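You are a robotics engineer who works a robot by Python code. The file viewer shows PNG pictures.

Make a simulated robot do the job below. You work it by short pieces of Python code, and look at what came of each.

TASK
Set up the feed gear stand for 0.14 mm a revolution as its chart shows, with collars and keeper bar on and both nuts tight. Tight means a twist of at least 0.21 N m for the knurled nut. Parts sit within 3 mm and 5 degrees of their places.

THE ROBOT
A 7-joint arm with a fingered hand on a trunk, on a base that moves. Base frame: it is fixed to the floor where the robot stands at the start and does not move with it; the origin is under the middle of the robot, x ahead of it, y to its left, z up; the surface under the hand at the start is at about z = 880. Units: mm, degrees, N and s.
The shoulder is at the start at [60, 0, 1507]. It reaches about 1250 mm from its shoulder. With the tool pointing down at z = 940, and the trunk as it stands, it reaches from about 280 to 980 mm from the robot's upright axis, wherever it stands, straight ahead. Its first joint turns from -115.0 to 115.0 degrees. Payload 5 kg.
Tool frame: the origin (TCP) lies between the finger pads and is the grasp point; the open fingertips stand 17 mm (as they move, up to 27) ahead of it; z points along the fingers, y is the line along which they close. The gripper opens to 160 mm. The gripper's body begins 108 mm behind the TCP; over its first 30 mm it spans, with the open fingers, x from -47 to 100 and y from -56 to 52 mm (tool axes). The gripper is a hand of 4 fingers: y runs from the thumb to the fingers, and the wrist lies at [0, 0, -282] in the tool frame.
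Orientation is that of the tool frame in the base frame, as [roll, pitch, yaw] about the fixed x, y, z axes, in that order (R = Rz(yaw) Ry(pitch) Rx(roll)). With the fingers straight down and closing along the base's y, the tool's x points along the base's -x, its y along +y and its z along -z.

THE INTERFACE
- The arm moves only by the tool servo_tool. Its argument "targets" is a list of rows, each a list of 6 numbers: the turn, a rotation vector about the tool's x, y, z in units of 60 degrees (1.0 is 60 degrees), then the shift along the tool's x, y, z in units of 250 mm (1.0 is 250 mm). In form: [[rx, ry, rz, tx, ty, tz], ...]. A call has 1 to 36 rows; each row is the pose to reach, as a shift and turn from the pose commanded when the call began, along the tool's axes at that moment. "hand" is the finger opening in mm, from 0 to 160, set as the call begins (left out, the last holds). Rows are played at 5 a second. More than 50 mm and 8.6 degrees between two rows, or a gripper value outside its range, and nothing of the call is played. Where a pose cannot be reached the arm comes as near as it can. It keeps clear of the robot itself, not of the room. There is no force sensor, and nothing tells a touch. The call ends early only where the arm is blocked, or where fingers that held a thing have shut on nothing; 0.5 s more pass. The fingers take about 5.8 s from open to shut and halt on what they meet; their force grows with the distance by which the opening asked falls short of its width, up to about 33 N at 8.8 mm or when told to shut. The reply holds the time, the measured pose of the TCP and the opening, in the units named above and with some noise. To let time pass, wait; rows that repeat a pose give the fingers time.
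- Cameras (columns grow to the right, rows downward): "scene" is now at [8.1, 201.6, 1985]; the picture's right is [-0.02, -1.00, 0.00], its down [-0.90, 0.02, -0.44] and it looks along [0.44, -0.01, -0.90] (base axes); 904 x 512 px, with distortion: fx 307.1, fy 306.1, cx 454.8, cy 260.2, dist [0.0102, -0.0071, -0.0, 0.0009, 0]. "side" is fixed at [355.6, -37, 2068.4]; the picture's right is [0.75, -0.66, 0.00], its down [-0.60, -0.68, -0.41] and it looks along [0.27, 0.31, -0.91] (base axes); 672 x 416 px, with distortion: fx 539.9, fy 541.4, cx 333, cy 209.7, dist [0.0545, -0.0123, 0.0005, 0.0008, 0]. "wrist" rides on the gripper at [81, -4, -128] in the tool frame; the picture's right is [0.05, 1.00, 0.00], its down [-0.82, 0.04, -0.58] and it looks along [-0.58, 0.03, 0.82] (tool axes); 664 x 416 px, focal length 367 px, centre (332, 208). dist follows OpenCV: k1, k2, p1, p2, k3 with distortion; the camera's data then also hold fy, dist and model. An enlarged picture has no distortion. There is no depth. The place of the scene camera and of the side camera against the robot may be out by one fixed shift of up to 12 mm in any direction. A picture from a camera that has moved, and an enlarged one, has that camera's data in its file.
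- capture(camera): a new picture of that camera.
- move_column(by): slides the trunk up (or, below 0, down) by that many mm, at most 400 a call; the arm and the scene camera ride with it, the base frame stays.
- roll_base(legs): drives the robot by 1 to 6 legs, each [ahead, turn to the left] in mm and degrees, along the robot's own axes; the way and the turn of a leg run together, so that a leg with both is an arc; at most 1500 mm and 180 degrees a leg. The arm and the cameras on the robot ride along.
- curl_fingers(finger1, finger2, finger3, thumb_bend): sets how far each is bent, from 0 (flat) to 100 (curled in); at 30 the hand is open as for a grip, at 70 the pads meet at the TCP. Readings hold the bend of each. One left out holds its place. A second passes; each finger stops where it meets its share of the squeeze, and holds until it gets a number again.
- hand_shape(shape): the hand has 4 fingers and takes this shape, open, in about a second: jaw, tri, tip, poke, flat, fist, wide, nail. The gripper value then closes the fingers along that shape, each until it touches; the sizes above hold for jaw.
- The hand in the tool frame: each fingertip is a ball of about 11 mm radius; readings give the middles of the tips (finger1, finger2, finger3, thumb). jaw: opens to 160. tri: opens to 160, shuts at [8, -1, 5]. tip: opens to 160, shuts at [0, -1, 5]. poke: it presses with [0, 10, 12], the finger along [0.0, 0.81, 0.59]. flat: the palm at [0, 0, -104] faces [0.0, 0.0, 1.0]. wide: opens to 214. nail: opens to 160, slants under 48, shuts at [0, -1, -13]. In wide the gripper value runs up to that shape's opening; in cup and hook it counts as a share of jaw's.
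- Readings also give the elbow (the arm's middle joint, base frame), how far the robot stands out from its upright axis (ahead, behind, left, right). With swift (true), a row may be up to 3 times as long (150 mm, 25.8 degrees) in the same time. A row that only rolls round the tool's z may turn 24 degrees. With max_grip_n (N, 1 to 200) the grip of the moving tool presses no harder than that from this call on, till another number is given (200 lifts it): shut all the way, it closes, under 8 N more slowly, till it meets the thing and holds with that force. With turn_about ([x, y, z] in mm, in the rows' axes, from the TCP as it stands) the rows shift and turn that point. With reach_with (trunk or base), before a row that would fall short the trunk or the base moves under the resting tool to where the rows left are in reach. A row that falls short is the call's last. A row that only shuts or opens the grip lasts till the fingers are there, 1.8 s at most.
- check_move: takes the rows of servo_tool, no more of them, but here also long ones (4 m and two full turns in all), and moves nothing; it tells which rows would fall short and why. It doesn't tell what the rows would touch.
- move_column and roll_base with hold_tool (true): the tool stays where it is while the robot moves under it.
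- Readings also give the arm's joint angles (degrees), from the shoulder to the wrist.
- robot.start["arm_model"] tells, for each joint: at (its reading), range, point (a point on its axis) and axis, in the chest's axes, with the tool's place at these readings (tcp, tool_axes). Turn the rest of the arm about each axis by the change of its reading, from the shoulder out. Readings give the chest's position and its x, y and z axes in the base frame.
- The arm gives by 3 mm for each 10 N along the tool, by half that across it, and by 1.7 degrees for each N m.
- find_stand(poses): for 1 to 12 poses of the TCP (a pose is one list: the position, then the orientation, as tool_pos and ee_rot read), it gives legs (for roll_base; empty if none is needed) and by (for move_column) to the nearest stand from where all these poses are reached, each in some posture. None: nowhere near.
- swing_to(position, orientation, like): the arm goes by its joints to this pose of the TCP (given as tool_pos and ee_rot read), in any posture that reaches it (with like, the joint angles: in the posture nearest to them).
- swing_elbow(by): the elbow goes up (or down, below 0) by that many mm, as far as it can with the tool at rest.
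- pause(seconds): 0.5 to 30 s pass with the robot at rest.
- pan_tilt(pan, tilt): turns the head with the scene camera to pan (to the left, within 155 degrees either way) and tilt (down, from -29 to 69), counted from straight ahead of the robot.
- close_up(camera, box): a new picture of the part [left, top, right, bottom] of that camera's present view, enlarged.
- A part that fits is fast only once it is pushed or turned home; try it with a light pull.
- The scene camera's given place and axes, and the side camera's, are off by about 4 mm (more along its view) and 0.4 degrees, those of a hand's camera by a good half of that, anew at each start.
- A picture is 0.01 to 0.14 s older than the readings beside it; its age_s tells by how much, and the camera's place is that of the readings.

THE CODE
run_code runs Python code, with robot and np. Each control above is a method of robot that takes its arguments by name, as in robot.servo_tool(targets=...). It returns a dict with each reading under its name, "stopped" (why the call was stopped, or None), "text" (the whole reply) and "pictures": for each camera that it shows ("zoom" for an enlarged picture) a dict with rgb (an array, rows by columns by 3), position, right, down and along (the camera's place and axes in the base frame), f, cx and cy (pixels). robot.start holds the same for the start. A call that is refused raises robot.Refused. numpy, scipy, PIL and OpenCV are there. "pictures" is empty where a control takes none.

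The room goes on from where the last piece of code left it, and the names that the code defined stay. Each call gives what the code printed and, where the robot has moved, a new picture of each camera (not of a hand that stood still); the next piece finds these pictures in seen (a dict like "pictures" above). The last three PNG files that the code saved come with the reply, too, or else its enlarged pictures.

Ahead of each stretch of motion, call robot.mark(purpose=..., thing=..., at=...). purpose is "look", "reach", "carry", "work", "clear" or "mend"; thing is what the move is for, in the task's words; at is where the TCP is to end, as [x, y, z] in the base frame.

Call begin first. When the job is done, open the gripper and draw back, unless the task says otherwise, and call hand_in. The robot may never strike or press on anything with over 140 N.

Request:
begin()

```text
The code runs in /workdir/runs/start0.
time: 0.0
tool_pos: [597.7, -129.5, 1145.7]
ee_rot: [-180.0, 0.0, 180.0]
finger_gap: 159.8
shape: jaw
bend: [30.0, 30.0, 30.0, 30.0]
fingertips: [[30.0, 89.4, 7.8], [0.2, 90.5, 7.1], [-29.7, 90.0, 7.4], [-0.4, -91.9, 3.6]]
joint angles: [15.8, 41.8, 2.6, 119.6, -5.5, 18.6, -98.6]
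elbow: [410.6, -96.1, 1851.2]
trunk travel left (down, up): [-862.0, 128.0]
robot x, y, heading: [0.5, 1.2, -0.2]
stands out: [655.0, 310.0, 350.0, 350.0]
chest position: [0.1, 0.4, 1506.5]
chest axes: [[1.0, 0.0, -0.0001], [0.0, 1.0, 0.0], [0.0001, 0.0, 1.0]]
head pan, tilt: [-1.4, 63.8]
at 0 s; pictures: scene, wrist, side
```

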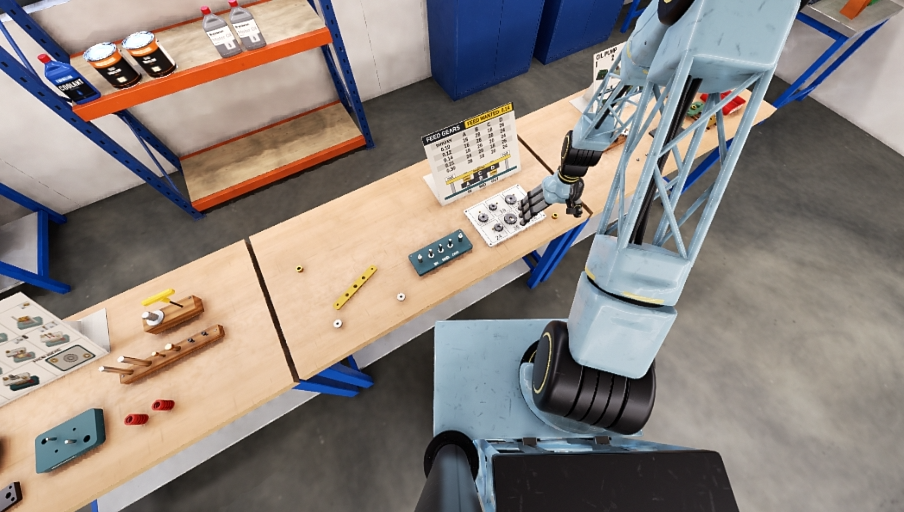

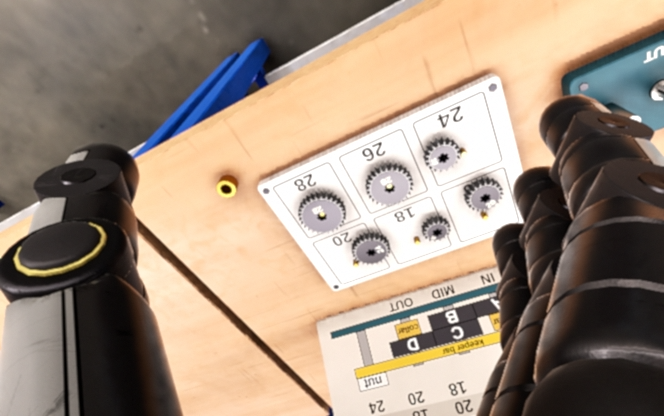

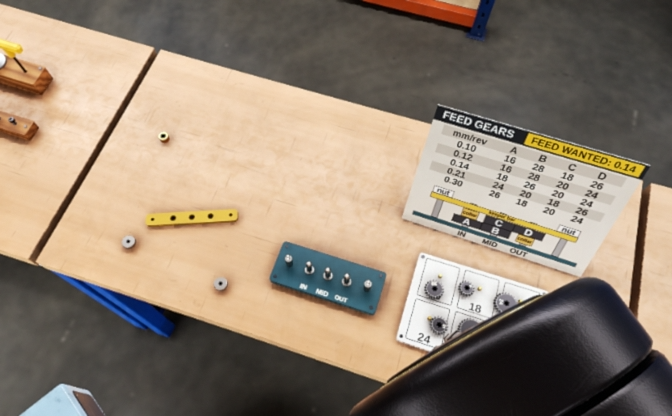

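```python
from PIL import Image
import cv2, json
def save(p,name):
    Image.fromarray(p['rgb']).save(name)
r=robot.close_up(camera='side',box=[400,95,660,285]); z1=r['pictures']['zoom']; save(z1,'a.png')
print({k:(v if k!='rgb' else v.shape) for k,v in z1.items()})
r=robot.close_up(camera='scene',box=[410,95,535,210]); z2=r['pictures']['zoom']; save(z2,'b.png')
r=robot.close_up(camera='side',box=[260,230,400,325]); z3=r['pictures']['zoom']; save(z3,'c.png')
print({k:(v if k not in('pictures',) else None) for k,v in robot.start.items()})
for c,p in robot.start['pictures'].items(): print(c,{k:(v if k!='rgb' else v.shape) for k,v in p.items()})
```

```text
{'position': array([ 355.6,  -37. , 2068.4]), 'right': array([ 0.7497, -0.6617,  0.    ]), 'down': array([-0.6024, -0.6825, -0.4138]), 'along': array([ 0.2738,  0.3102, -0.9104]), 'f': 1188.9, 'cx': -69.1, 'cy': 250.9, 'age_s': 0.059, 'rgb': (416, 672, 3)}
{'stopped': None, 'text': 'time: 0.0\ntool_pos: [597.7, -129.5, 1145.7]\nee_rot: [-180.0, 0.0, 180.0]\nfinger_gap: 159.8\nshape: jaw\nbend: [30.0, 30.0, 30.0, 30.0]\nfingertips: [[30.0, 89.4, 7.8], [0.2, 90.5, 7.1], [-29.7, 90.0, 7.4], [-0.4, -91.9, 3.6]]\njoint angles: [15.8, 41.8, 2.6, 119.6, -5.5, 18.6, -98.6]\nelbow: [410.6, -96.1, 1851.2]\ntrunk travel left (down, up): [-862.0, 128.0]\nrobot x, y, heading: [0.5, 1.2, -0.2]\nstands out: [655.0, 310.0, 350.0, 350.0]\nchest position: [0.1, 0.4, 1506.5]\nchest axes: [[1.0, 0.0, -0.0001], [0.0, 1.0, 0.0], [0.0001, 0.0, 1.0]]\nhead pan, tilt: [-1.4, 63.8]', 'time': 0.0, 'tool_pos': [597.7, -129.5, 1145.7], 'ee_rot': [-180.0, 0.0, 180.0], 'finger_gap': 159.8, 'shape': 'jaw', 'bend': [30.0, 30.0, 30.0, 30.0], 'fingertips': [[30.0, 89.4, 7.8], [0.2, 90.5, 7.1], [-29.7, 90.0, 7.4], [-0.4, -91.9, 3.6]], 'joint angles': [15.8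, 41.8, 2.6, 119.6, -5.5, 18.6, -98.6], 'elbow': [410.6, -96.1, 1851.2], 'trunk travel left (down, up)': [-862.0, 128.0], 'robot x, y, heading': [0.5, 1.2, -0.2], 'stands out': [655.0, 310.0, 350.0, 350.0], 'chest position': [0.1, 0.4, 1506.5], 'chest axes': [[1.0, 0.0, -0.0001], [0.0, 1.0, 0.0], [0.0001, 0.0, 1.0]], 'head pan, tilt': [-1.4, 63.8], 'pictures': None, 'arm_model': {'at': [15.78, 41.83, 2.64, 119.64, -5.51, 18.65, -98.6], 'range': [[-112.0, 112.0], [-18.0, 155.0], [-147.0, 147.0], [2.0, 147.0], [-164.0, 164.0], [-115.0, 115.0], [-172.0, 172.0]], 'point': [[59.9, 0.0, -99.9], [59.9, 0.0, 0.1], [156.0, -27.2, 111.7], [411.7, -97.4, 343.3], [498.0, -114.7, 217.3], [597.0, -129.6, -79.6], [597.1, -129.6, -149.6]], 'axis': [[0.0001, 0.0, -1.0], [0.272, 0.9623, 0.0], [0.6417, -0.1814, 0.7452], [0.2387, 0.9706, 0.0307], [0.3162, -0.0478, -0.9475], [0.1495, 0.9888, 0.0], [0.0, 0.0, -1.0]], 'slides': [False, False, False, False, False, False, False], 'tcp': [597.1, -129.6, -361.3], 'tool_axes': [[-1.0, 0.0, 0.0], [0.0, 1.0, 0.0], [0.0, 0.0, -1.0]]}}
scene {'position': array([   8.1,  201.6, 1985. ]), 'right': array([-0.0238, -0.9997,  0.    ]), 'down': array([-0.8969,  0.0213, -0.4417]), 'along': array([ 0.4415, -0.0105, -0.8972]), 'f': 307.1, 'cx': 454.8, 'cy': 260.2, 'fy': 306.1, 'dist': array([ 0.0102, -0.0071, -0.    ,  0.0009,  0.    ]), 'model': 'radial', 'age_s': 0.023, 'rgb': (512, 904, 3)}
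wrist {'position': array([ 516.4, -134.3, 1273.4]), 'right': array([-5.330e-02,  9.986e-01, -4.000e-04]), 'down': array([0.8158, 0.0437, 0.5766]), 'along': array([ 0.5759,  0.0303, -0.817 ]), 'f': 367.1, 'cx': 332.0, 'cy': 208.0, 'age_s': 0.025, 'rgb': (416, 664, 3)}
side {'position': array([ 355.6,  -37. , 2068.4]), 'right': array([ 0.7497, -0.6617,  0.    ]), 'down': array([-0.6024, -0.6825, -0.4138]), 'along': array([ 0.2738,  0.3102, -0.9104]), 'f': 539.9, 'cx': 333.0, 'cy': 209.7, 'fy': 541.4, 'dist': array([ 0.0545, -0.0123,  0.0005,  0.0008,  0.    ]), 'model': 'radial', 'age_s': 0.059, 'rgb': (416, 672, 3)}
at 0 s; pictures: a.png, b.png, c.png
```

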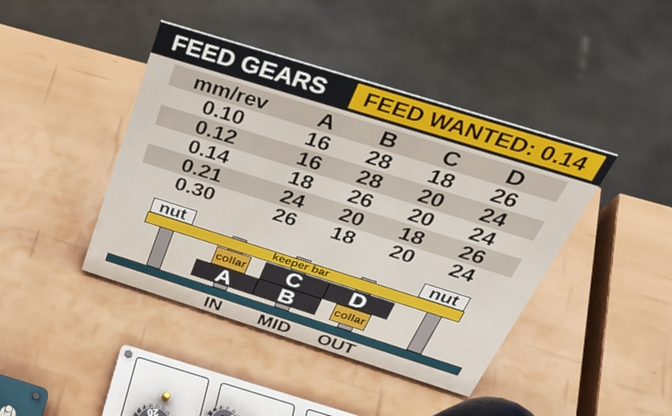

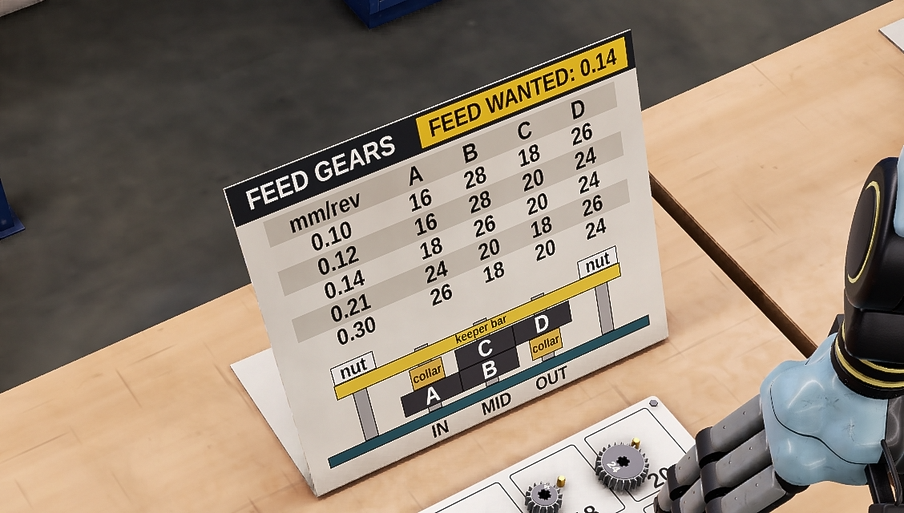

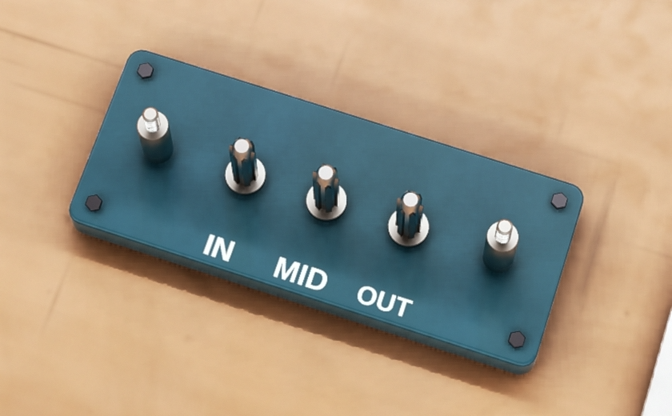

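```python
def zoom(cam,box,name=None):
    r=robot.close_up(camera=cam,box=box); z=r['pictures']['zoom']
    if name: save(z,name)
    return z
zg1=zoom('wrist',[280,140,430,280],'a.png')
zg2=zoom('wrist',[400,120,530,255],'b.png')
zg3=zoom('scene',[460,180,565,250],'c.png')
```

```text
at 0 s; pictures: a.png, b.png, c.png
```

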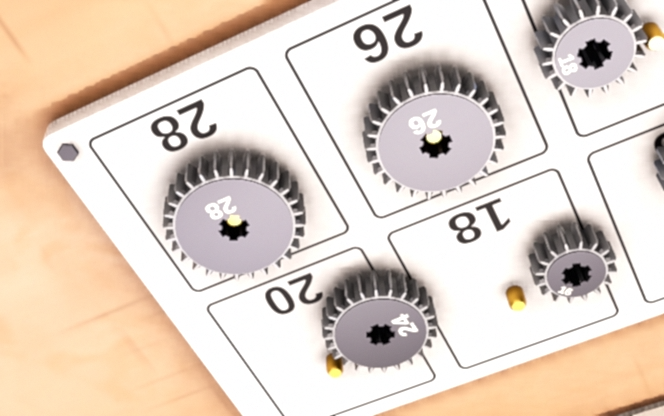

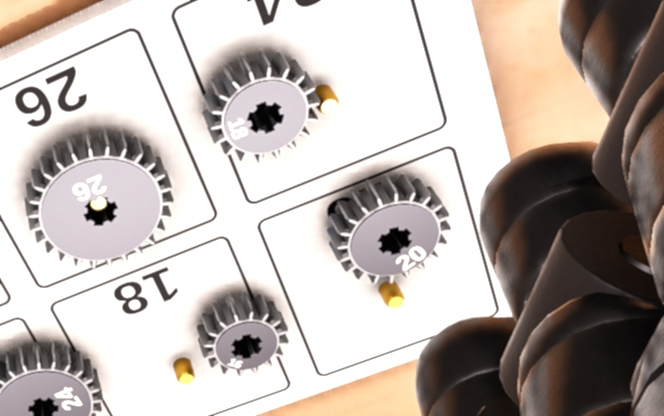

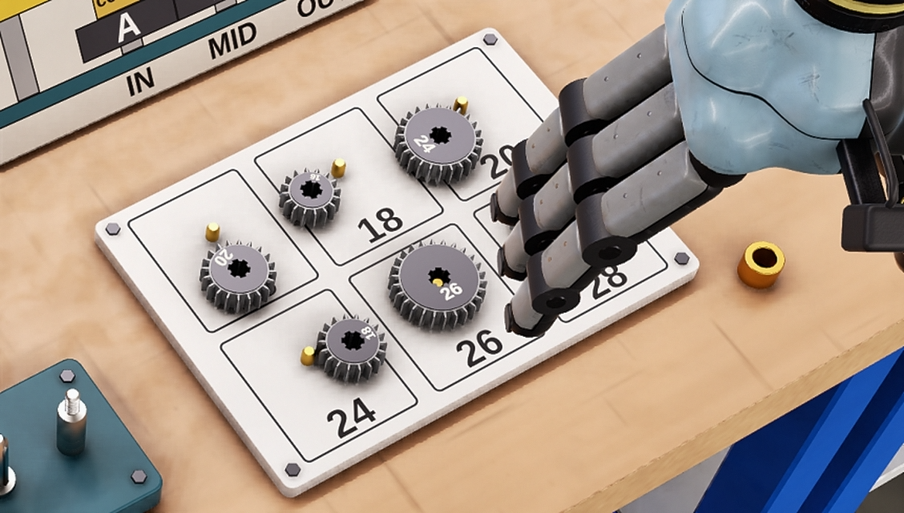

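```python
zs1=zoom('scene',[405,225,478,280],'a.png')
zs2=zoom('side',[295,255,360,295],'b.png')
zs3=zoom('scene',[285,255,415,335],'c.png')
print(zs1['f'],zs2['f'],zs3['f'])
```

```text
2856.0 5583.9 1962.2
at 0 s; pictures: a.png, b.png, c.png
```

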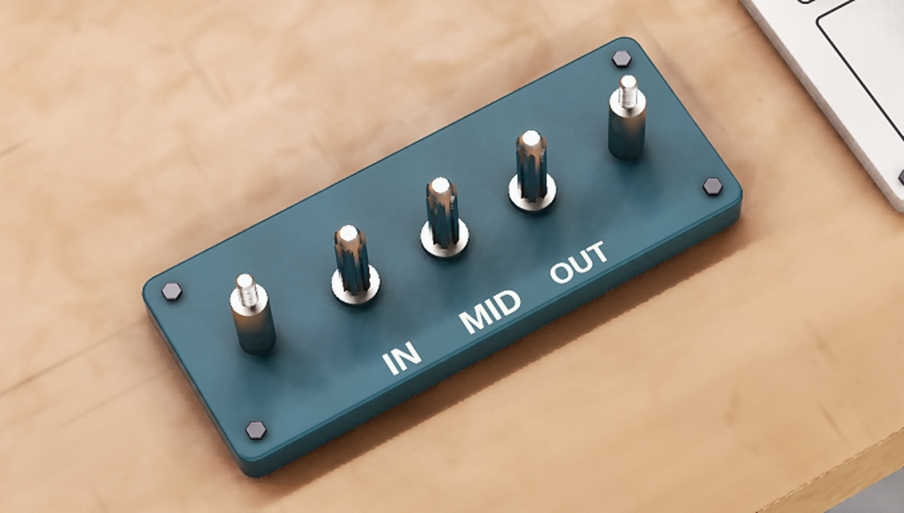

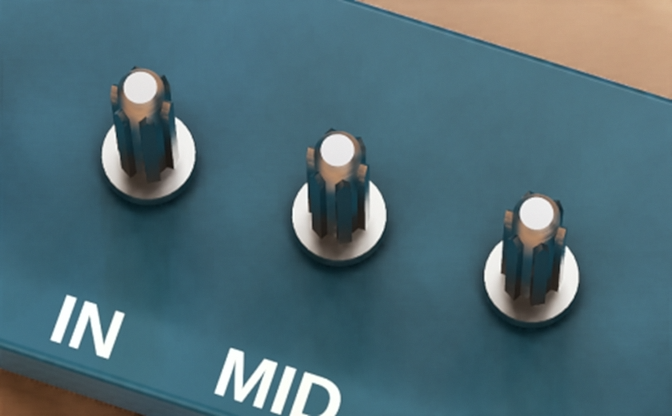

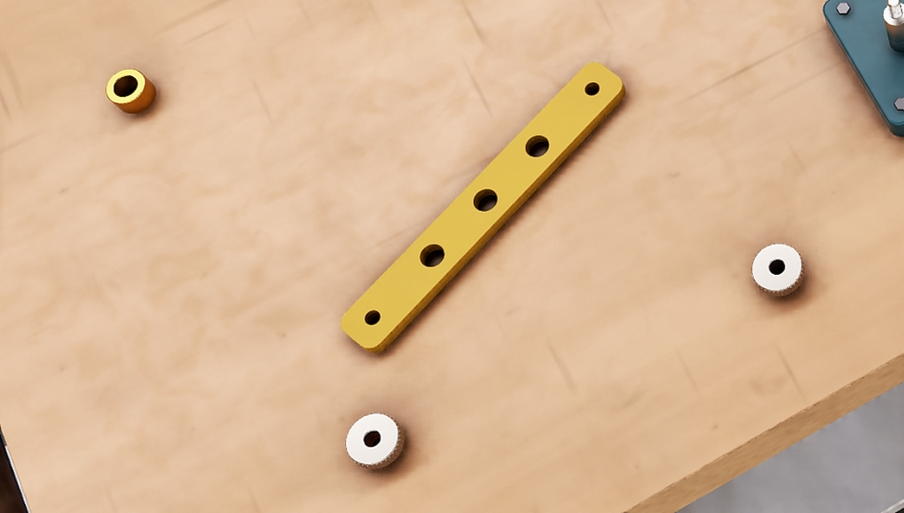

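```python
from scipy.spatial.transform import Rotation as Rot
from scipy.optimize import least_squares
np.set_printoptions(precision=2,suppress=True,linewidth=160)
def camR(p): return np.stack([p['right'],p['down'],p['along']],1)
def ray(p,u,v):
    x=(u-p['cx'])/p['f']; y=(v-p['cy'])/p.get('fy',p['f'])
    if 'dist' in p:
        q=cv2.undistortPoints(np.array([[[x,y]]],float),np.eye(3),np.array(p['dist'],float))[0,0]; x,y=q
    d=camR(p)@np.array([x,y,1.]); return np.array(p['position'],float), d/np.linalg.norm(d)
def onz(p,u,v,z):
    o,d=ray(p,u,v); return o+d*(z-o[2])/d[2]
def proj(p,X):
    X=np.atleast_2d(X); q=(X-p['position'])@np.linalg.inv(camR(p)).T
    x=q[:,0]/q[:,2]; y=q[:,1]/q[:,2]
    if 'dist' in p:
        k1,k2,p1,p2,k3=p['dist']; r2=x*x+y*y; s=1+k1*r2+k2*r2*r2
        x,y=x*s+2*p1*x*y+p2*(r2+2*x*x), y*s+p1*(r2+2*y*y)+2*p2*x*y
    return np.stack([x*p['f']+p['cx'],y*p.get('fy',p['f'])+p['cy']],1).squeeze()
def tri(*obs):
    A=np.zeros((3,3));b=np.zeros(3);rs=[]
    for p,u,v in obs:
        o,d=ray(p,u,v);M=np.eye(3)-np.outer(d,d);A+=M;b+=M@o;rs.append((o,M))
    X=np.linalg.solve(A,b); return X,np.array([np.linalg.norm(M@(X-o)) for o,M in rs])
sc={'postL':(245,279),'IN':(348,232),'MID':(441,185),'OUT':(531,137),'postR':(628,80),'b1':(171,291),'b2':(622,58),'b3':(712,186),'b4':(255,429),'INb':(356,283),'MIDb':(445,236),'OUTb':(533,190),'shL':(249,299),'shR':(627,102)}
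sd={'postL':(150,114),'IN':(242,146),'MID':(326,173),'OUT':(411,200),'postR':(504,226),'b1':(145,70),'b2':(559,201),'b3':(517,339),'b4':(94,202),'INb':(245,175),'MIDb':(326,201),'OUTb':(408,227),'shL':(153,125),'shR':(502,238)}
for k in sc: print(k,*tri((zs1,*sc[k]),(z3,*sd[k])))
zd1=zoom('side',[110,195,250,300],'a.png')
zd2=zoom('side',[390,245,530,350],'b.png')
zw1=zoom('wrist',[545,20,664,140],'c.png')
```

```text
postL [543.36 324.76 950.94] [1.51 1.51]
IN [568.11 283.78 943.57] [1.65 1.65]
MID [590.2  245.57 942.52] [1.97 1.97]
OUT [612.57 207.57 942.1 ] [1.88 1.88]
postR [636.3  166.27 947.73] [2.15 2.15]
b1 [565.84 362.53 897.85] [1.59 1.59]
b2 [679.68 166.82 895.14] [2.3 2.3]
b3 [615.21 129.22 891.76] [2.1 2.1]
b4 [500.86 324.9  896.23] [1.27 1.27]
INb [567.63 283.67 898.37] [1.76 1.76]
MIDb [589.7  245.63 898.07] [1.85 1.85]
OUTb [611.93 207.51 897.49] [2.1 2.1]
shL [543.86 325.21 932.11] [1.67 1.67]
shR [636.21 166.1  929.33] [1.79 1.79]
at 0 s; pictures: a.png, b.png, c.png
```

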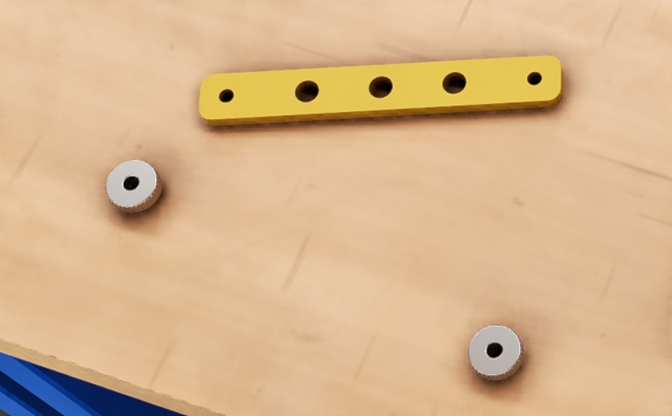

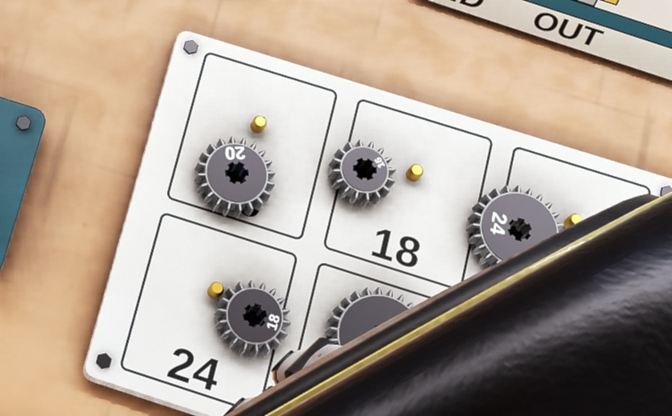

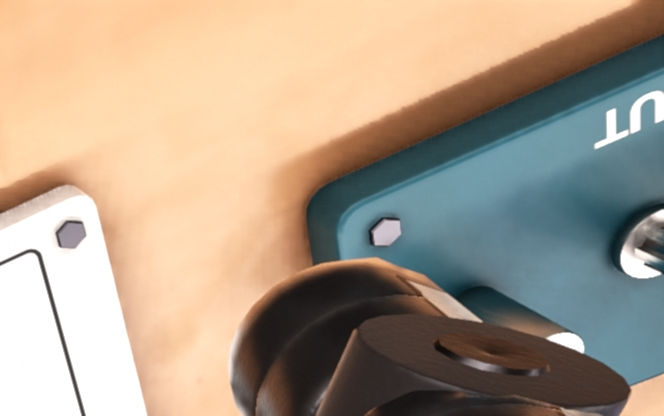

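```python
def zoomat(cam,X,half,name=None,ref=None):
    p=ref if ref is not None else robot.capture(camera=cam)['pictures'][cam]
    u,v=proj(p,np.array(X,float)); d=(np.array(X)-p['position'])@p['along']
    h=half*p['f']/d; H,W=p['rgb'].shape[:2]; w=h*W/H
    box=[max(0,u-w),max(0,v-h),min(W,u+w),min(H,v+h)]
    return zoom(cam,[float(b) for b in box],name)
G={}
G['20']=tri((zg3,239,268),(zd2,237,173),(zg2,395,240))
G['18']=tri((zg3,352,341),(zd2,254,315),(zg2,265,117))
G['24']=tri((zg3,440,134),(zd2,519,229),(zg1,380,334))
G['16']=tri((zg3,311,189),(zd2,365,169),(zg1,576,273))
G['26']=tri((zg3,439,276),(zg1,435,145))
for k in G: print(k,G[k])
ims=[]
ZG={}
for k in ['18','26','20','24']:
    ZG[k]=zoomat('scene',G[k][0],36)
    ims.append(ZG[k]['rgb'][:,190:710])
Image.fromarray(np.vstack([np.hstack(ims[:2]),np.hstack(ims[2:])])).save('a.png')
ZW={};ims=[]
for k in ['18','26','20','24']:
    ZW[k]=zoomat('wrist',G[k][0],36)
    ims.append(ZW[k]['rgb'][:,100:560])
Image.fromarray(np.vstack([np.hstack(ims[:2]),np.hstack(ims[2:])])).save('b.png')
print([ZG[k]['f'] for k in ZG],[ZW[k]['f'] for k in ZG])
```

```text
20 (array([749.31,  65.2 , 900.81]), array([4.11, 2.58, 4.  ]))
18 (array([700.89,   3.56, 895.75]), array([4.08, 2.83, 4.18]))
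24 (array([841.55, -61.54, 903.5 ]), array([4.74, 3.96, 5.32]))
16 (array([804.34,  18.84, 901.06]), array([4.3 , 3.16, 4.38]))
26 (array([745.38, -52.79, 895.47]), array([4.38, 4.38]))
[4576.8, 4576.8, 4576.8, 4576.8] [2420.2, 2558.0, 2568.6, 2841.0]
at 0 s; pictures: a.png, b.png
```

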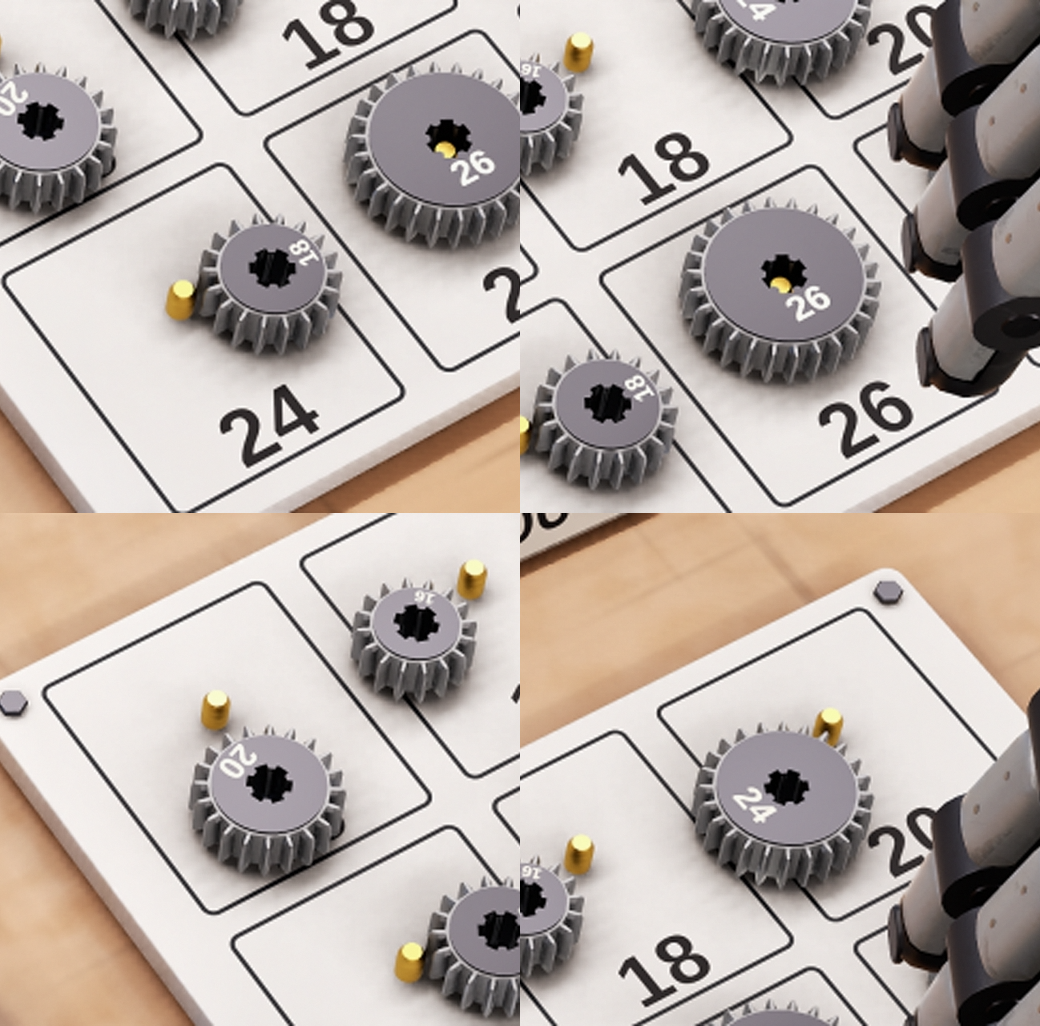

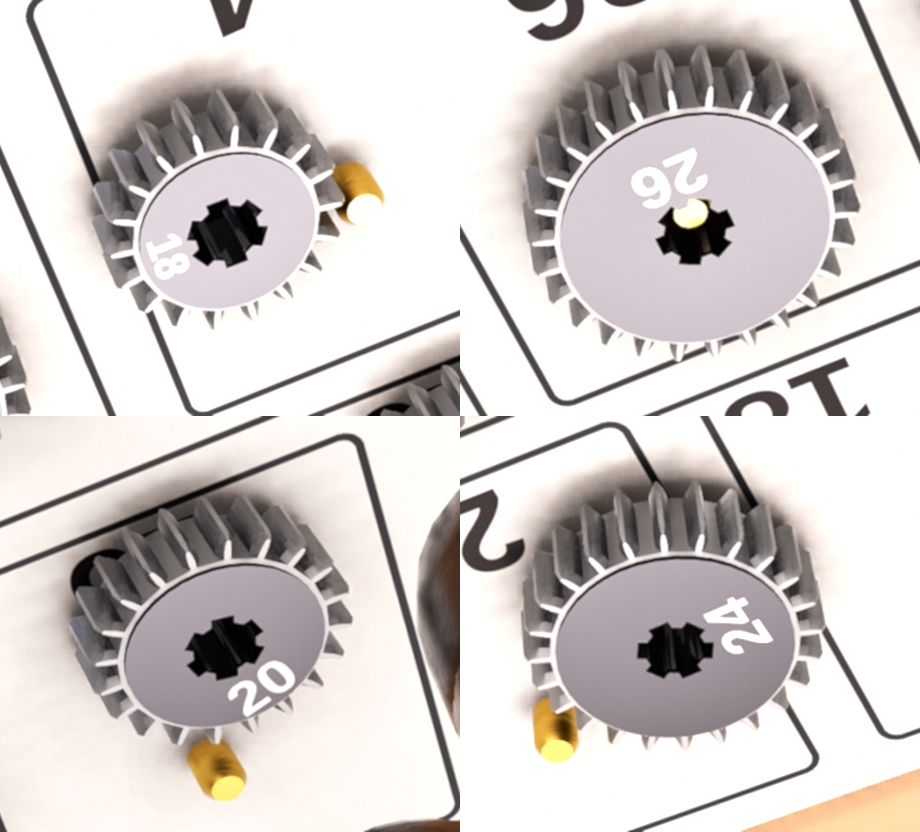

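```python
from scipy.ndimage import map_coordinates, gaussian_filter
CAL={'scene':np.zeros(6),'side':np.zeros(6),'wrist':np.zeros(6)}
def cor(p,cam,c=None):
    c=CAL[cam] if c is None else c
    R=camR(p); U,_,Vt=np.linalg.svd(R); R=U@Vt
    R2=R@Rot.from_rotvec(np.radians(c[3:6])).as_matrix()
    q=dict(p); q['position']=np.array(p['position'])+R@c[:3]; q['right'],q['down'],q['along']=R2.T
    return q
W0=robot.start['pictures']['wrist']; S0=robot.start['pictures']['scene']; D0=robot.start['pictures']['side']
OBS=[]
def add(cam,p,d,sig=1.0):
    q={k:v for k,v in p.items() if k!='rgb'}
    for k,uv in d.items(): OBS.append((cam,q,k,np.array(uv,float),sig))
add('scene',zs1,sc); add('side',z3,sd)
add('scene',zg3,{'g20':(239,268),'g18':(352,341),'g24':(440,134),'g16':(311,189),'g26':(439,276),'t1':(112,229),'t2':(490,39),'t3':(681,258),'t4':(292,469),'col2':(763,257)})
add('side',zd2,{'g20':(237,173),'g18':(254,315),'g24':(519,229),'g16':(365,169),'t1':(191,47),'t4':(104,360)})
add('wrist',zg2,{'g20':(395,240),'g18':(265,117)})
add('wrist',zg1,{'g24':(380,334),'g16':(576,273),'g26':(435,145),'t3':(68,152),'g28':(234,229)})
add('wrist',zw1,{'t4':(71,235),'b3':(386,232)})
add('wrist',W0,{'col2':(226.5,187.5),'t2':(336,287)},0.6)
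add('scene',zs3,{'col1':(125,86),'h1':(372,317),'h2':(432,255),'h3':(485,200),'h4':(537,146),'h5':(592,89),'nut1':(372,438),'nut2':(777,267)})
add('side',zd1,{'h1':(226,95.5),'h2':(307,91),'h3':(380.5,87),'h4':(454,83),'h5':(534,78.5),'nut1':(131,183),'nut2':(494,350)})
add('side',D0,{'col1':(163,135.5)},0.6)
OBS=[o for o in OBS if o[2]!='g28']
LEVEL=[['b1','b2','b3','b4'],['t1','t2','t3','t4'],['IN','MID','OUT'],['INb','MIDb','OUTb'],['postL','postR'],['shL','shR'],['g16','g18','g20','g24','g26'],['col1','col2'],['nut1','nut2'],['h1','h2','h3','h4','h5']]
VERT=[('IN','INb'),('MID','MIDb'),('OUT','OUTb'),('postL','shL'),('postR','shR')]
P={}
def bundle(verbose=True):
    names=sorted({o[2] for o in OBS})
    for n in names:
        if n not in P: P[n]=tri(*[(cor(o[1],o[0]),*o[3]) for o in OBS if o[2]==n])[0]
    cams=list(CAL)
    x0=np.concatenate([CAL[c] for c in cams]+[P[n] for n in names])
    pics={}
    for o in OBS: pics.setdefault(id(o[1]),[]).append(o)
    def res(x):
        C={c:x[6*i:6*i+6] for i,c in enumerate(cams)}; X={n:x[18+3*i:21+3*i] for i,n in enumerate(names)}
        r=[]
        for os_ in pics.values():
            q=cor(os_[0][1],os_[0][0],C[os_[0][0]])
            uv=np.atleast_2d(proj(q,np.array([X[o[2]] for o in os_])))
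            r.append(((uv-np.array([o[3] for o in os_]))/np.array([o[4] for o in os_])[:,None]).ravel())
        for c in cams: r.append(C[c]/(np.array([1.5,1.5,2,.2,.2,.2]) if c=='wrist' else np.array([6,6,7,.35,.35,.35])))
        for L in LEVEL:
            z=np.array([X[n][2] for n in L if n in X]); 
            if len(z): r.append((z-z.mean())/0.1)
        for a,b in VERT:
            if a in X and b in X: r.append((X[a][:2]-X[b][:2])/0.1)
        return np.concatenate(r)
    s=least_squares(res,x0,loss='soft_l1',f_scale=2)
    for i,c in enumerate(cams): CAL[c]=s.x[6*i:6*i+6]
    for i,n in enumerate(names): P[n]=s.x[18+3*i:21+3*i]
    if verbose:
        sg=np.sqrt(np.diag(np.linalg.inv(s.jac.T@s.jac)))
        print('rms',np.sqrt(np.mean(s.fun**2)),CAL)
        for i,n in enumerate(names): print(n,P[n],sg[18+3*i:21+3*i])
bundle()
```

```text
rms 0.29677553867278794 {'scene': array([ 4.45, -4.75, -1.53,  0.09,  0.03, -0.35]), 'side': array([ 0.69,  0.61, -2.43, -0.1 ,  0.25,  0.11]), 'wrist': array([ 0.37, -0.3 ,  0.22,  0.01, -0.01,  0.05])}
IN [569.6  277.1  951.55] [2.36 3.04 3.52]
INb [569.59 277.1  905.99] [2.36 3.04 3.75]
MID [591.39 239.09 951.54] [2.37 2.86 3.52]
MIDb [591.4  239.09 906.  ] [2.37 2.86 3.75]
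OUT [613.49 201.22 951.55] [2.39 2.69 3.52]
OUTb [613.48 201.21 906.  ] [2.39 2.69 3.75]
b1 [568.16 355.9  903.67] [2.49 3.45 3.58]
b2 [680.97 160.74 903.67] [2.58 2.57 3.58]
b3 [615.54 123.12 903.66] [2.3  2.42 3.58]
b4 [502.99 318.01 903.67] [2.33 3.26 3.58]
col1 [525.15 792.77 897.69] [3.85 6.67 6.  ]
col2 [ 758.37 -248.49  897.69] [4.33 3.01 6.  ]
g16 [802.61  14.56 909.9 ] [2.99 2.21 3.6 ]
g18 [697.94  -1.23 909.89] [2.48 2.08 3.6 ]
g20 [747.9   60.38 909.91] [2.73 2.29 3.6 ]
g24 [841.29 -65.04 909.9 ] [3.19 2.13 3.6 ]
g26 [741.02 -54.77 909.9 ] [2.67 2.02 3.6 ]
h1 [376.82 621.97 892.23] [2.96 5.12 4.26]
h2 [414.48 592.39 892.23] [2.88 4.92 4.26]
h3 [448.77 565.49 892.23] [2.83 4.75 4.26]
h4 [483.22 538.45 892.23] [2.8  4.57 4.26]
h5 [520.73 509.05 892.23] [2.79 4.39 4.26]
nut1 [304.11 609.29 897.36] [3.03 5.11 4.39]
nut2 [401.71 387.87 897.36] [2.51 3.73 4.38]
postL [545.61 318.35 957.36] [2.36 3.23 3.54]
postR [637.06 160.14 957.36] [2.42 2.52 3.54]
shL [545.62 318.36 939.37] [2.36 3.23 3.62]
shR [637.06 160.13 939.36] [2.42 2.52 3.62]
t1 [787.25 131.32 894.81] [3.03 2.55 3.7 ]
t2 [ 925.62 -106.94  894.81] [3.82 2.3  3.7 ]
t3 [ 761.6  -201.58  894.81] [2.88 2.21 3.7 ]
t4 [623.6   36.67 894.81] [2.26 2.16 3.69]
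at 0 s; pictures: none, as the robot has not moved
```

```python
def rect(p,C,half=35,s=8,ex=None,ey=None):
    # top-down view: image right = +x , image up = +y (or ex, ey)
    ex=np.array([1.,0,0]) if ex is None else ex; ey=np.array([0,1.,0]) if ey is None else ey
    n=int(2*half*s); a=(np.arange(n)-(n-1)/2)/s
    X=np.array(C)[None,None]+a[None,:,None]*ex-a[:,None,None]*ey
    uv=proj(p,X.reshape(-1,3)).reshape(n,n,2).astype(np.float32)
    return cv2.remap(p['rgb'],uv[...,0],uv[...,1],cv2.INTER_CUBIC)
def samp(p,X,ch=None):
    uv=np.atleast_2d(proj(p,X.reshape(-1,3))); im=p['rgb'].astype(float)
    g=im.mean(2) if ch is None else im@np.array(ch,float)
    return map_coordinates(g,[uv[:,1],uv[:,0]],order=1,mode='nearest').reshape(X.shape[:-1])
def polar(p,C,rs,n=720,R=np.eye(3),ch=None):
    t=np.arange(n)*2*np.pi/n
    X=np.array(C)+rs[None,:,None]*(np.cos(t)[:,None,None]*R[:,0]+np.sin(t)[:,None,None]*R[:,1])
    return t,samp(p,X,ch)
def phase(p,C,r0,r1,N,sign=1,R=np.eye(3)):
    t,I=polar(p,C,np.linspace(r0,r1,6),R=R); v=I.mean(1)*sign; c=((v-v.mean())*np.exp(1j*N*t)).mean()
    return np.degrees(np.angle(c))/N%(360/N),abs(c)
ims=[rect(cor(ZW[k],'wrist'),P['g'+k],30,8) for k in ['18','26','20','24']]
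Image.fromarray(np.vstack([np.hstack(ims[:2]),np.hstack(ims[2:])])).save('a.png')
ZS={k:zoomat('side',P[k]-[0,0,20],22) for k in ['IN','MID','OUT']}
ZC={k:zoomat('scene',P[k]-[0,0,20],22) for k in ['IN','MID','OUT']}
print([z['f'] for z in ZS.values()])
Image.fromarray(np.vstack([np.hstack([rect(cor(ZS[k],'side'),P[k+'b']+[5,5,0],20,12) for k in ZS]),np.hstack([rect(cor(ZC[k],'scene'),P[k+'b']+[10,0,0],20,12) for k in ZS])])).save('b.png')
for i in range(6):
    r=robot.capture(camera='wrist'); print(r.keys() if i==0 else '', r.get('tool_pos'),r.get('ee_rot'),r['pictures']['wrist']['position'],np.array2string(r['pictures']['wrist']['along'],precision=4))
```

```text
[8625.8, 8625.8, 8625.8]
dict_keys(['stopped', 'text', 'taken', 'pictures']) None None [ 516.4 -134.3 1273.4] [ 0.5759  0.0303 -0.817 ]
 None None [ 516.4 -134.3 1273.4] [ 0.5759  0.0303 -0.817 ]
 None None [ 516.4 -134.3 1273.4] [ 0.5759  0.0303 -0.817 ]
 None None [ 516.4 -134.3 1273.4] [ 0.5759  0.0303 -0.817 ]
 None None [ 516.4 -134.3 1273.4] [ 0.5759  0.0303 -0.817 ]
 None None [ 516.4 -134.3 1273.4] [ 0.5759  0.0303 -0.817 ]
at 0 s; pictures: a.png, b.png
```

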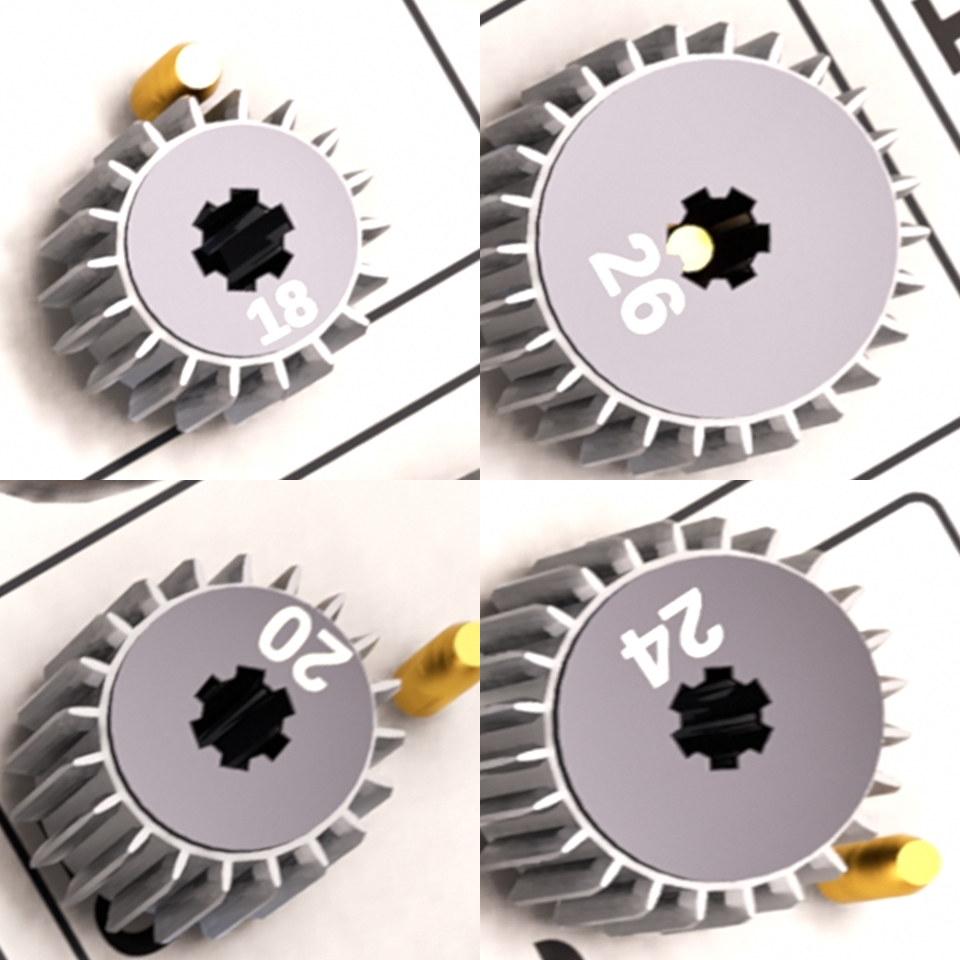

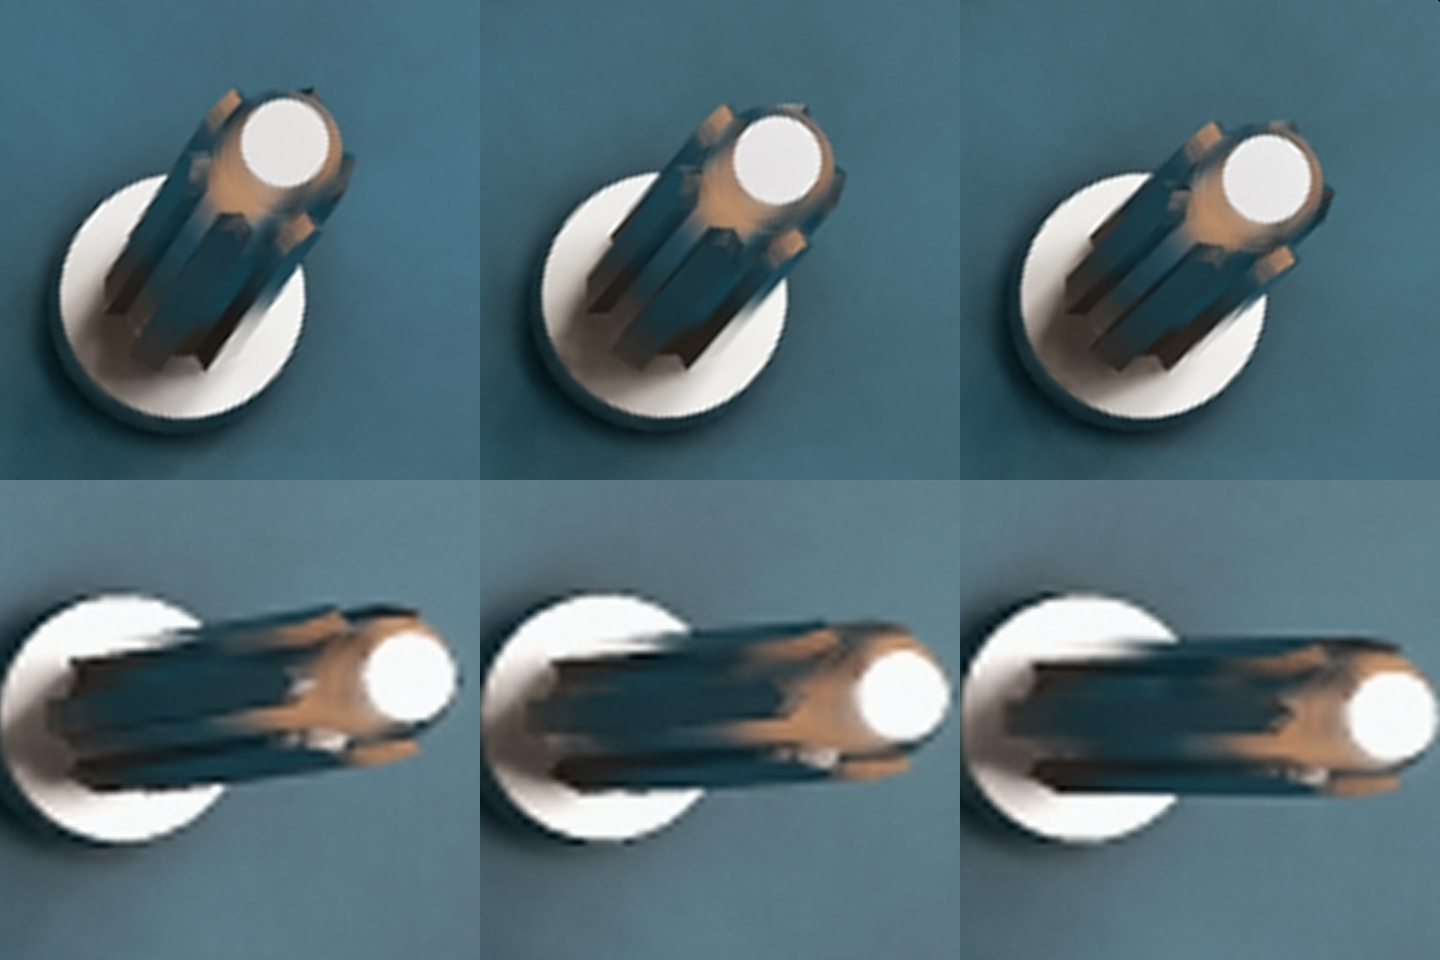

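```python
def circfit(p,C,r0,r1,sign=0,R=np.eye(3),ch=None,it=3,mask=None,sm=1.5,fixr=None):
    C=np.array(C,float)
    for _ in range(it):
        rs=np.arange(r0,r1,0.05); t,I=polar(p,C,rs,180,R,ch)
        g=np.gradient(gaussian_filter(I,(0.5,sm*2),mode=('wrap','nearest')),axis=1); g=np.abs(g) if sign==0 else g*sign
        j=g.argmax(1); w=g.max(1); ok=(j>2)&(j<len(rs)-3)&(w>0.25*np.median(w))
        if mask is not None: ok&=mask(np.degrees(t))
        xy=np.stack([rs[j]*np.cos(t),rs[j]*np.sin(t)],1)[ok]
        s=least_squares(lambda x:np.linalg.norm(xy-x[:2],axis=1)-(x[2] if fixr is None else fixr),[0,0,np.median(rs[j][ok])],loss='cauchy',f_scale=0.08)
        C=C+R[:,:2]@s.x[:2]
    return C,s.x[2],np.mean(np.abs(s.fun)<0.15)*ok.mean()
def borefit(p,C,R=np.eye(3)):
    # star-shaped bore: outermost dark->bright edge
    C=np.array(C,float)
    for _ in range(3):
        rs=np.arange(2.5,9,0.05); t,I=polar(p,C,rs,360,R)
        th=0.5*(np.percentile(I[:,:20],30)+np.median(I[:,-15:]))
        d=I<th; ok=d.any(1)&~d[:,-1]; j=len(rs)-1-d[:,::-1].argmax(1); r=rs[j]+0.025
        xy=np.stack([r*np.cos(t),r*np.sin(t)],1)[ok]
        ph0=np.angle(((r-np.median(r)).clip(-1,1)*ok*np.exp(6j*t)).sum())/6
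        def f(x):
            q=xy-x[:2]; a=np.degrees(np.arctan2(q[:,1],q[:,0])-x[2]); a=np.abs((a+30)%60-30)
            return np.linalg.norm(q,axis=1)-(x[3]+(x[4]-x[3])/(1+np.exp((a-16.5)/1.2)))
        s=least_squares(f,[0,0,ph0,5.3,6.6],loss='cauchy',f_scale=0.15)
        C=C+R[:,:2]@s.x[:2]
    return C,np.degrees(s.x[2])%60,s.x[3:],np.mean(np.abs(s.fun)<0.2)
GP={}
for k in ['18','26','20','24']:
    N=int(k)
    for cam,Z in (('scene',ZG),('wrist',ZW)):
        p=cor(Z[k],cam); C,ph,rr,q=borefit(p,P['g'+k])
        tp=phase(p,C-[0,0,.3],N-1.9,N-0.3,N)
        print(k,cam,C,round(ph,1),rr,round(q,2),np.array(tp))
    GP[k]=(ph,tp[0])
ch={n:tri((cor(z1,'side'),*a),(cor(z2,'scene'),*b)) for n,a,b in [('TL',(161,20),(223,189)),('TR',(617,154),(631,30)),('BL',(83,270),(315,495)),('BR',(467,396),(667,339))]}
print(ch)
def Rt(a): # tool pointing down, tool y at angle a in the base frame
    return Rot.from_euler('z',a-90,degrees=True).as_matrix()@np.diag([-1.,1,-1])
def eul(R): return Rot.from_matrix(R).as_euler('xyz',degrees=True)
poses=[list(map(float,list(P[n]+[0,0,5])+list(eul(Rt(a))))) for n,a in [('g18',60),('g24',60),('col1',90),('col2',60),('MID',30),('h3',52),('nut1',60),('nut2',60)]]
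print(robot.find_stand(poses=poses)['text'])
```

```text
18 scene [697.85  -1.43 909.89] 29.3 [5.22 6.51] 0.88 [ 8.32 14.85]
18 wrist [698.33  -1.23 909.89] 27.3 [5.12 6.45] 0.88 [ 8.43 18.87]
26 scene [740.2 -54.8 909.9] 58.9 [5.22 6.52] 0.88 [ 2.49 12.48]
26 wrist [740.88 -54.57 909.9 ] 0.8 [5.11 6.44] 0.88 [ 2.7  21.39]
20 scene [747.92  60.19 909.91] 20.9 [5.18 6.5 ] 0.85 [13.98 14.85]
20 wrist [748.23  60.62 909.91] 19.2 [5.13 6.45] 0.87 [13.78 15.04]
24 scene [841.02 -65.34 909.9 ] 32.5 [5.19 6.51] 0.87 [10.59 14.73]
24 wrist [841.46 -64.83 909.9 ] 34.2 [5.11 6.44] 0.86 [10.8  12.71]
{'TL': (array([ 953.97,  306.11, 1145.53]), array([0.47, 0.47])), 'TR': (array([1151.44,  -62.83, 1147.17]), array([1.64, 1.64])), 'BL': (array([824.8 , 234.96, 882.26]), array([1.53, 1.53])), 'BR': (array([1023.03, -134.33,  880.45]), array([0.8, 0.8]))}
legs: [[0.0, 45.0], [212.1, 0.0], [0.0, -45.0]]
by: 0.0
at 0 s; pictures: scene, wrist, side
```

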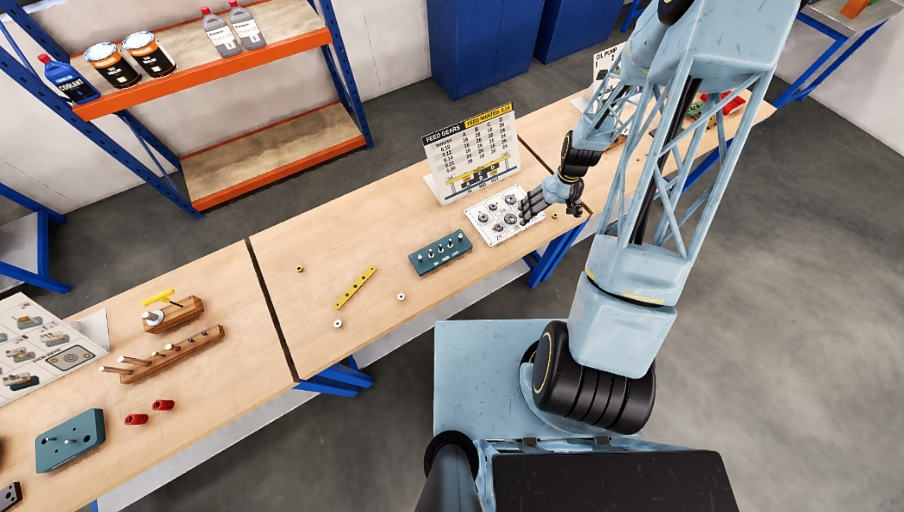

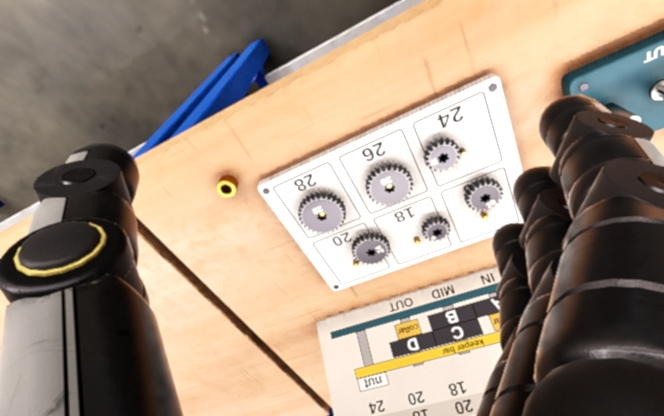

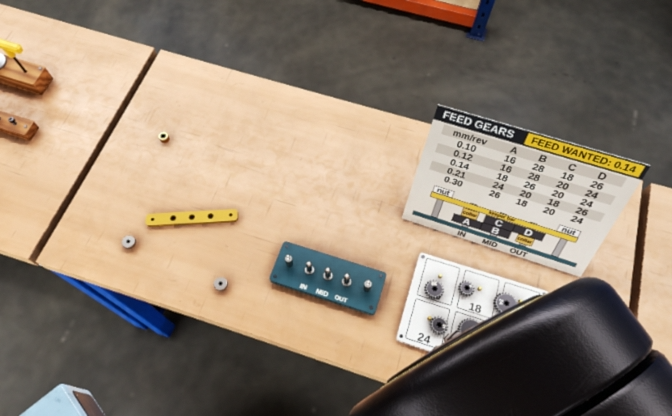

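```python
CMD=[np.array(robot.start['tool_pos'],float),Rt(90)]
LAST=robot.start
def rows_of(path):
    p0,R0=CMD
    return [list(map(float,np.concatenate([np.degrees(Rot.from_matrix(R0.T@R).as_rotvec())/60,R0.T@(np.array(p)-p0)/250]))) for p,R in path]
for n,a in [('col1',90),('col1',60),('g24',40),('nut1',60),('h3',52),('postL',-100),('postL',150),('postR',-120)]:
    r=robot.check_move(targets=rows_of([(P[n]+[0,0,100],Rt(a)),(P[n]+[0,0,5],Rt(a))])); print(n,a,r['text'])
```

```text
col1 90 would fall short: row 2 (row 2: the arm would meet the robot's body; short by 42.0 mm and 0.0 degrees; the last pose is in reach with the trunk moved by -50.0 mm; with reach_with the robot looks for a place from which the rows are in reach)
fingertips at the last pose, as now bent (base frame): [[495.0, 883.0, 895.0], [525.0, 883.0, 895.0], [555.0, 883.0, 895.0], [525.0, 701.0, 898.0]]
col1 60 would fall short: row 2 (row 2: the arm would meet the robot's body; short by 43.0 mm and 0.0 degrees; the last pose is in reach with the trunk moved by -50.0 mm; with reach_with the robot looks for a place from which the rows are in reach)
fingertips at the last pose, as now bent (base frame): [[544.0, 886.0, 895.0], [570.0, 871.0, 895.0], [596.0, 856.0, 895.0], [479.0, 713.0, 898.0]]
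g24 40 every row is in reach
fingertips at the last pose, as now bent (base frame): [[890.0, 16.0, 907.0], [910.0, -7.0, 907.0], [929.0, -30.0, 907.0], [770.0, -124.0, 910.0]]
nut1 60 every row is in reach
fingertips at the last pose, as now bent (base frame): [[323.0, 702.0, 895.0], [349.0, 687.0, 895.0], [374.0, 672.0, 895.0], [258.0, 530.0, 898.0]]
h3 52 every row is in reach
fingertips at the last pose, as now bent (base frame): [[480.0, 655.0, 890.0], [504.0, 636.0, 890.0], [527.0, 618.0, 890.0], [392.0, 493.0, 893.0]]
postL -100 every row is in reach
fingertips at the last pose, as now bent (base frame): [[559.0, 224.0, 955.0], [529.0, 230.0, 955.0], [500.0, 235.0, 955.0], [561.0, 409.0, 958.0]]
postL 150 every row is in reach
fingertips at the last pose, as now bent (base frame): [[452.0, 337.0, 955.0], [467.0, 363.0, 955.0], [482.0, 389.0, 955.0], [625.0, 272.0, 958.0]]
postR -120 every row is in reach
fingertips at the last pose, as now bent (base frame): [[618.0, 67.0, 955.0], [592.0, 82.0, 955.0], [566.0, 97.0, 955.0], [683.0, 240.0, 958.0]]
at 0 s; pictures: scene, wrist, side
```

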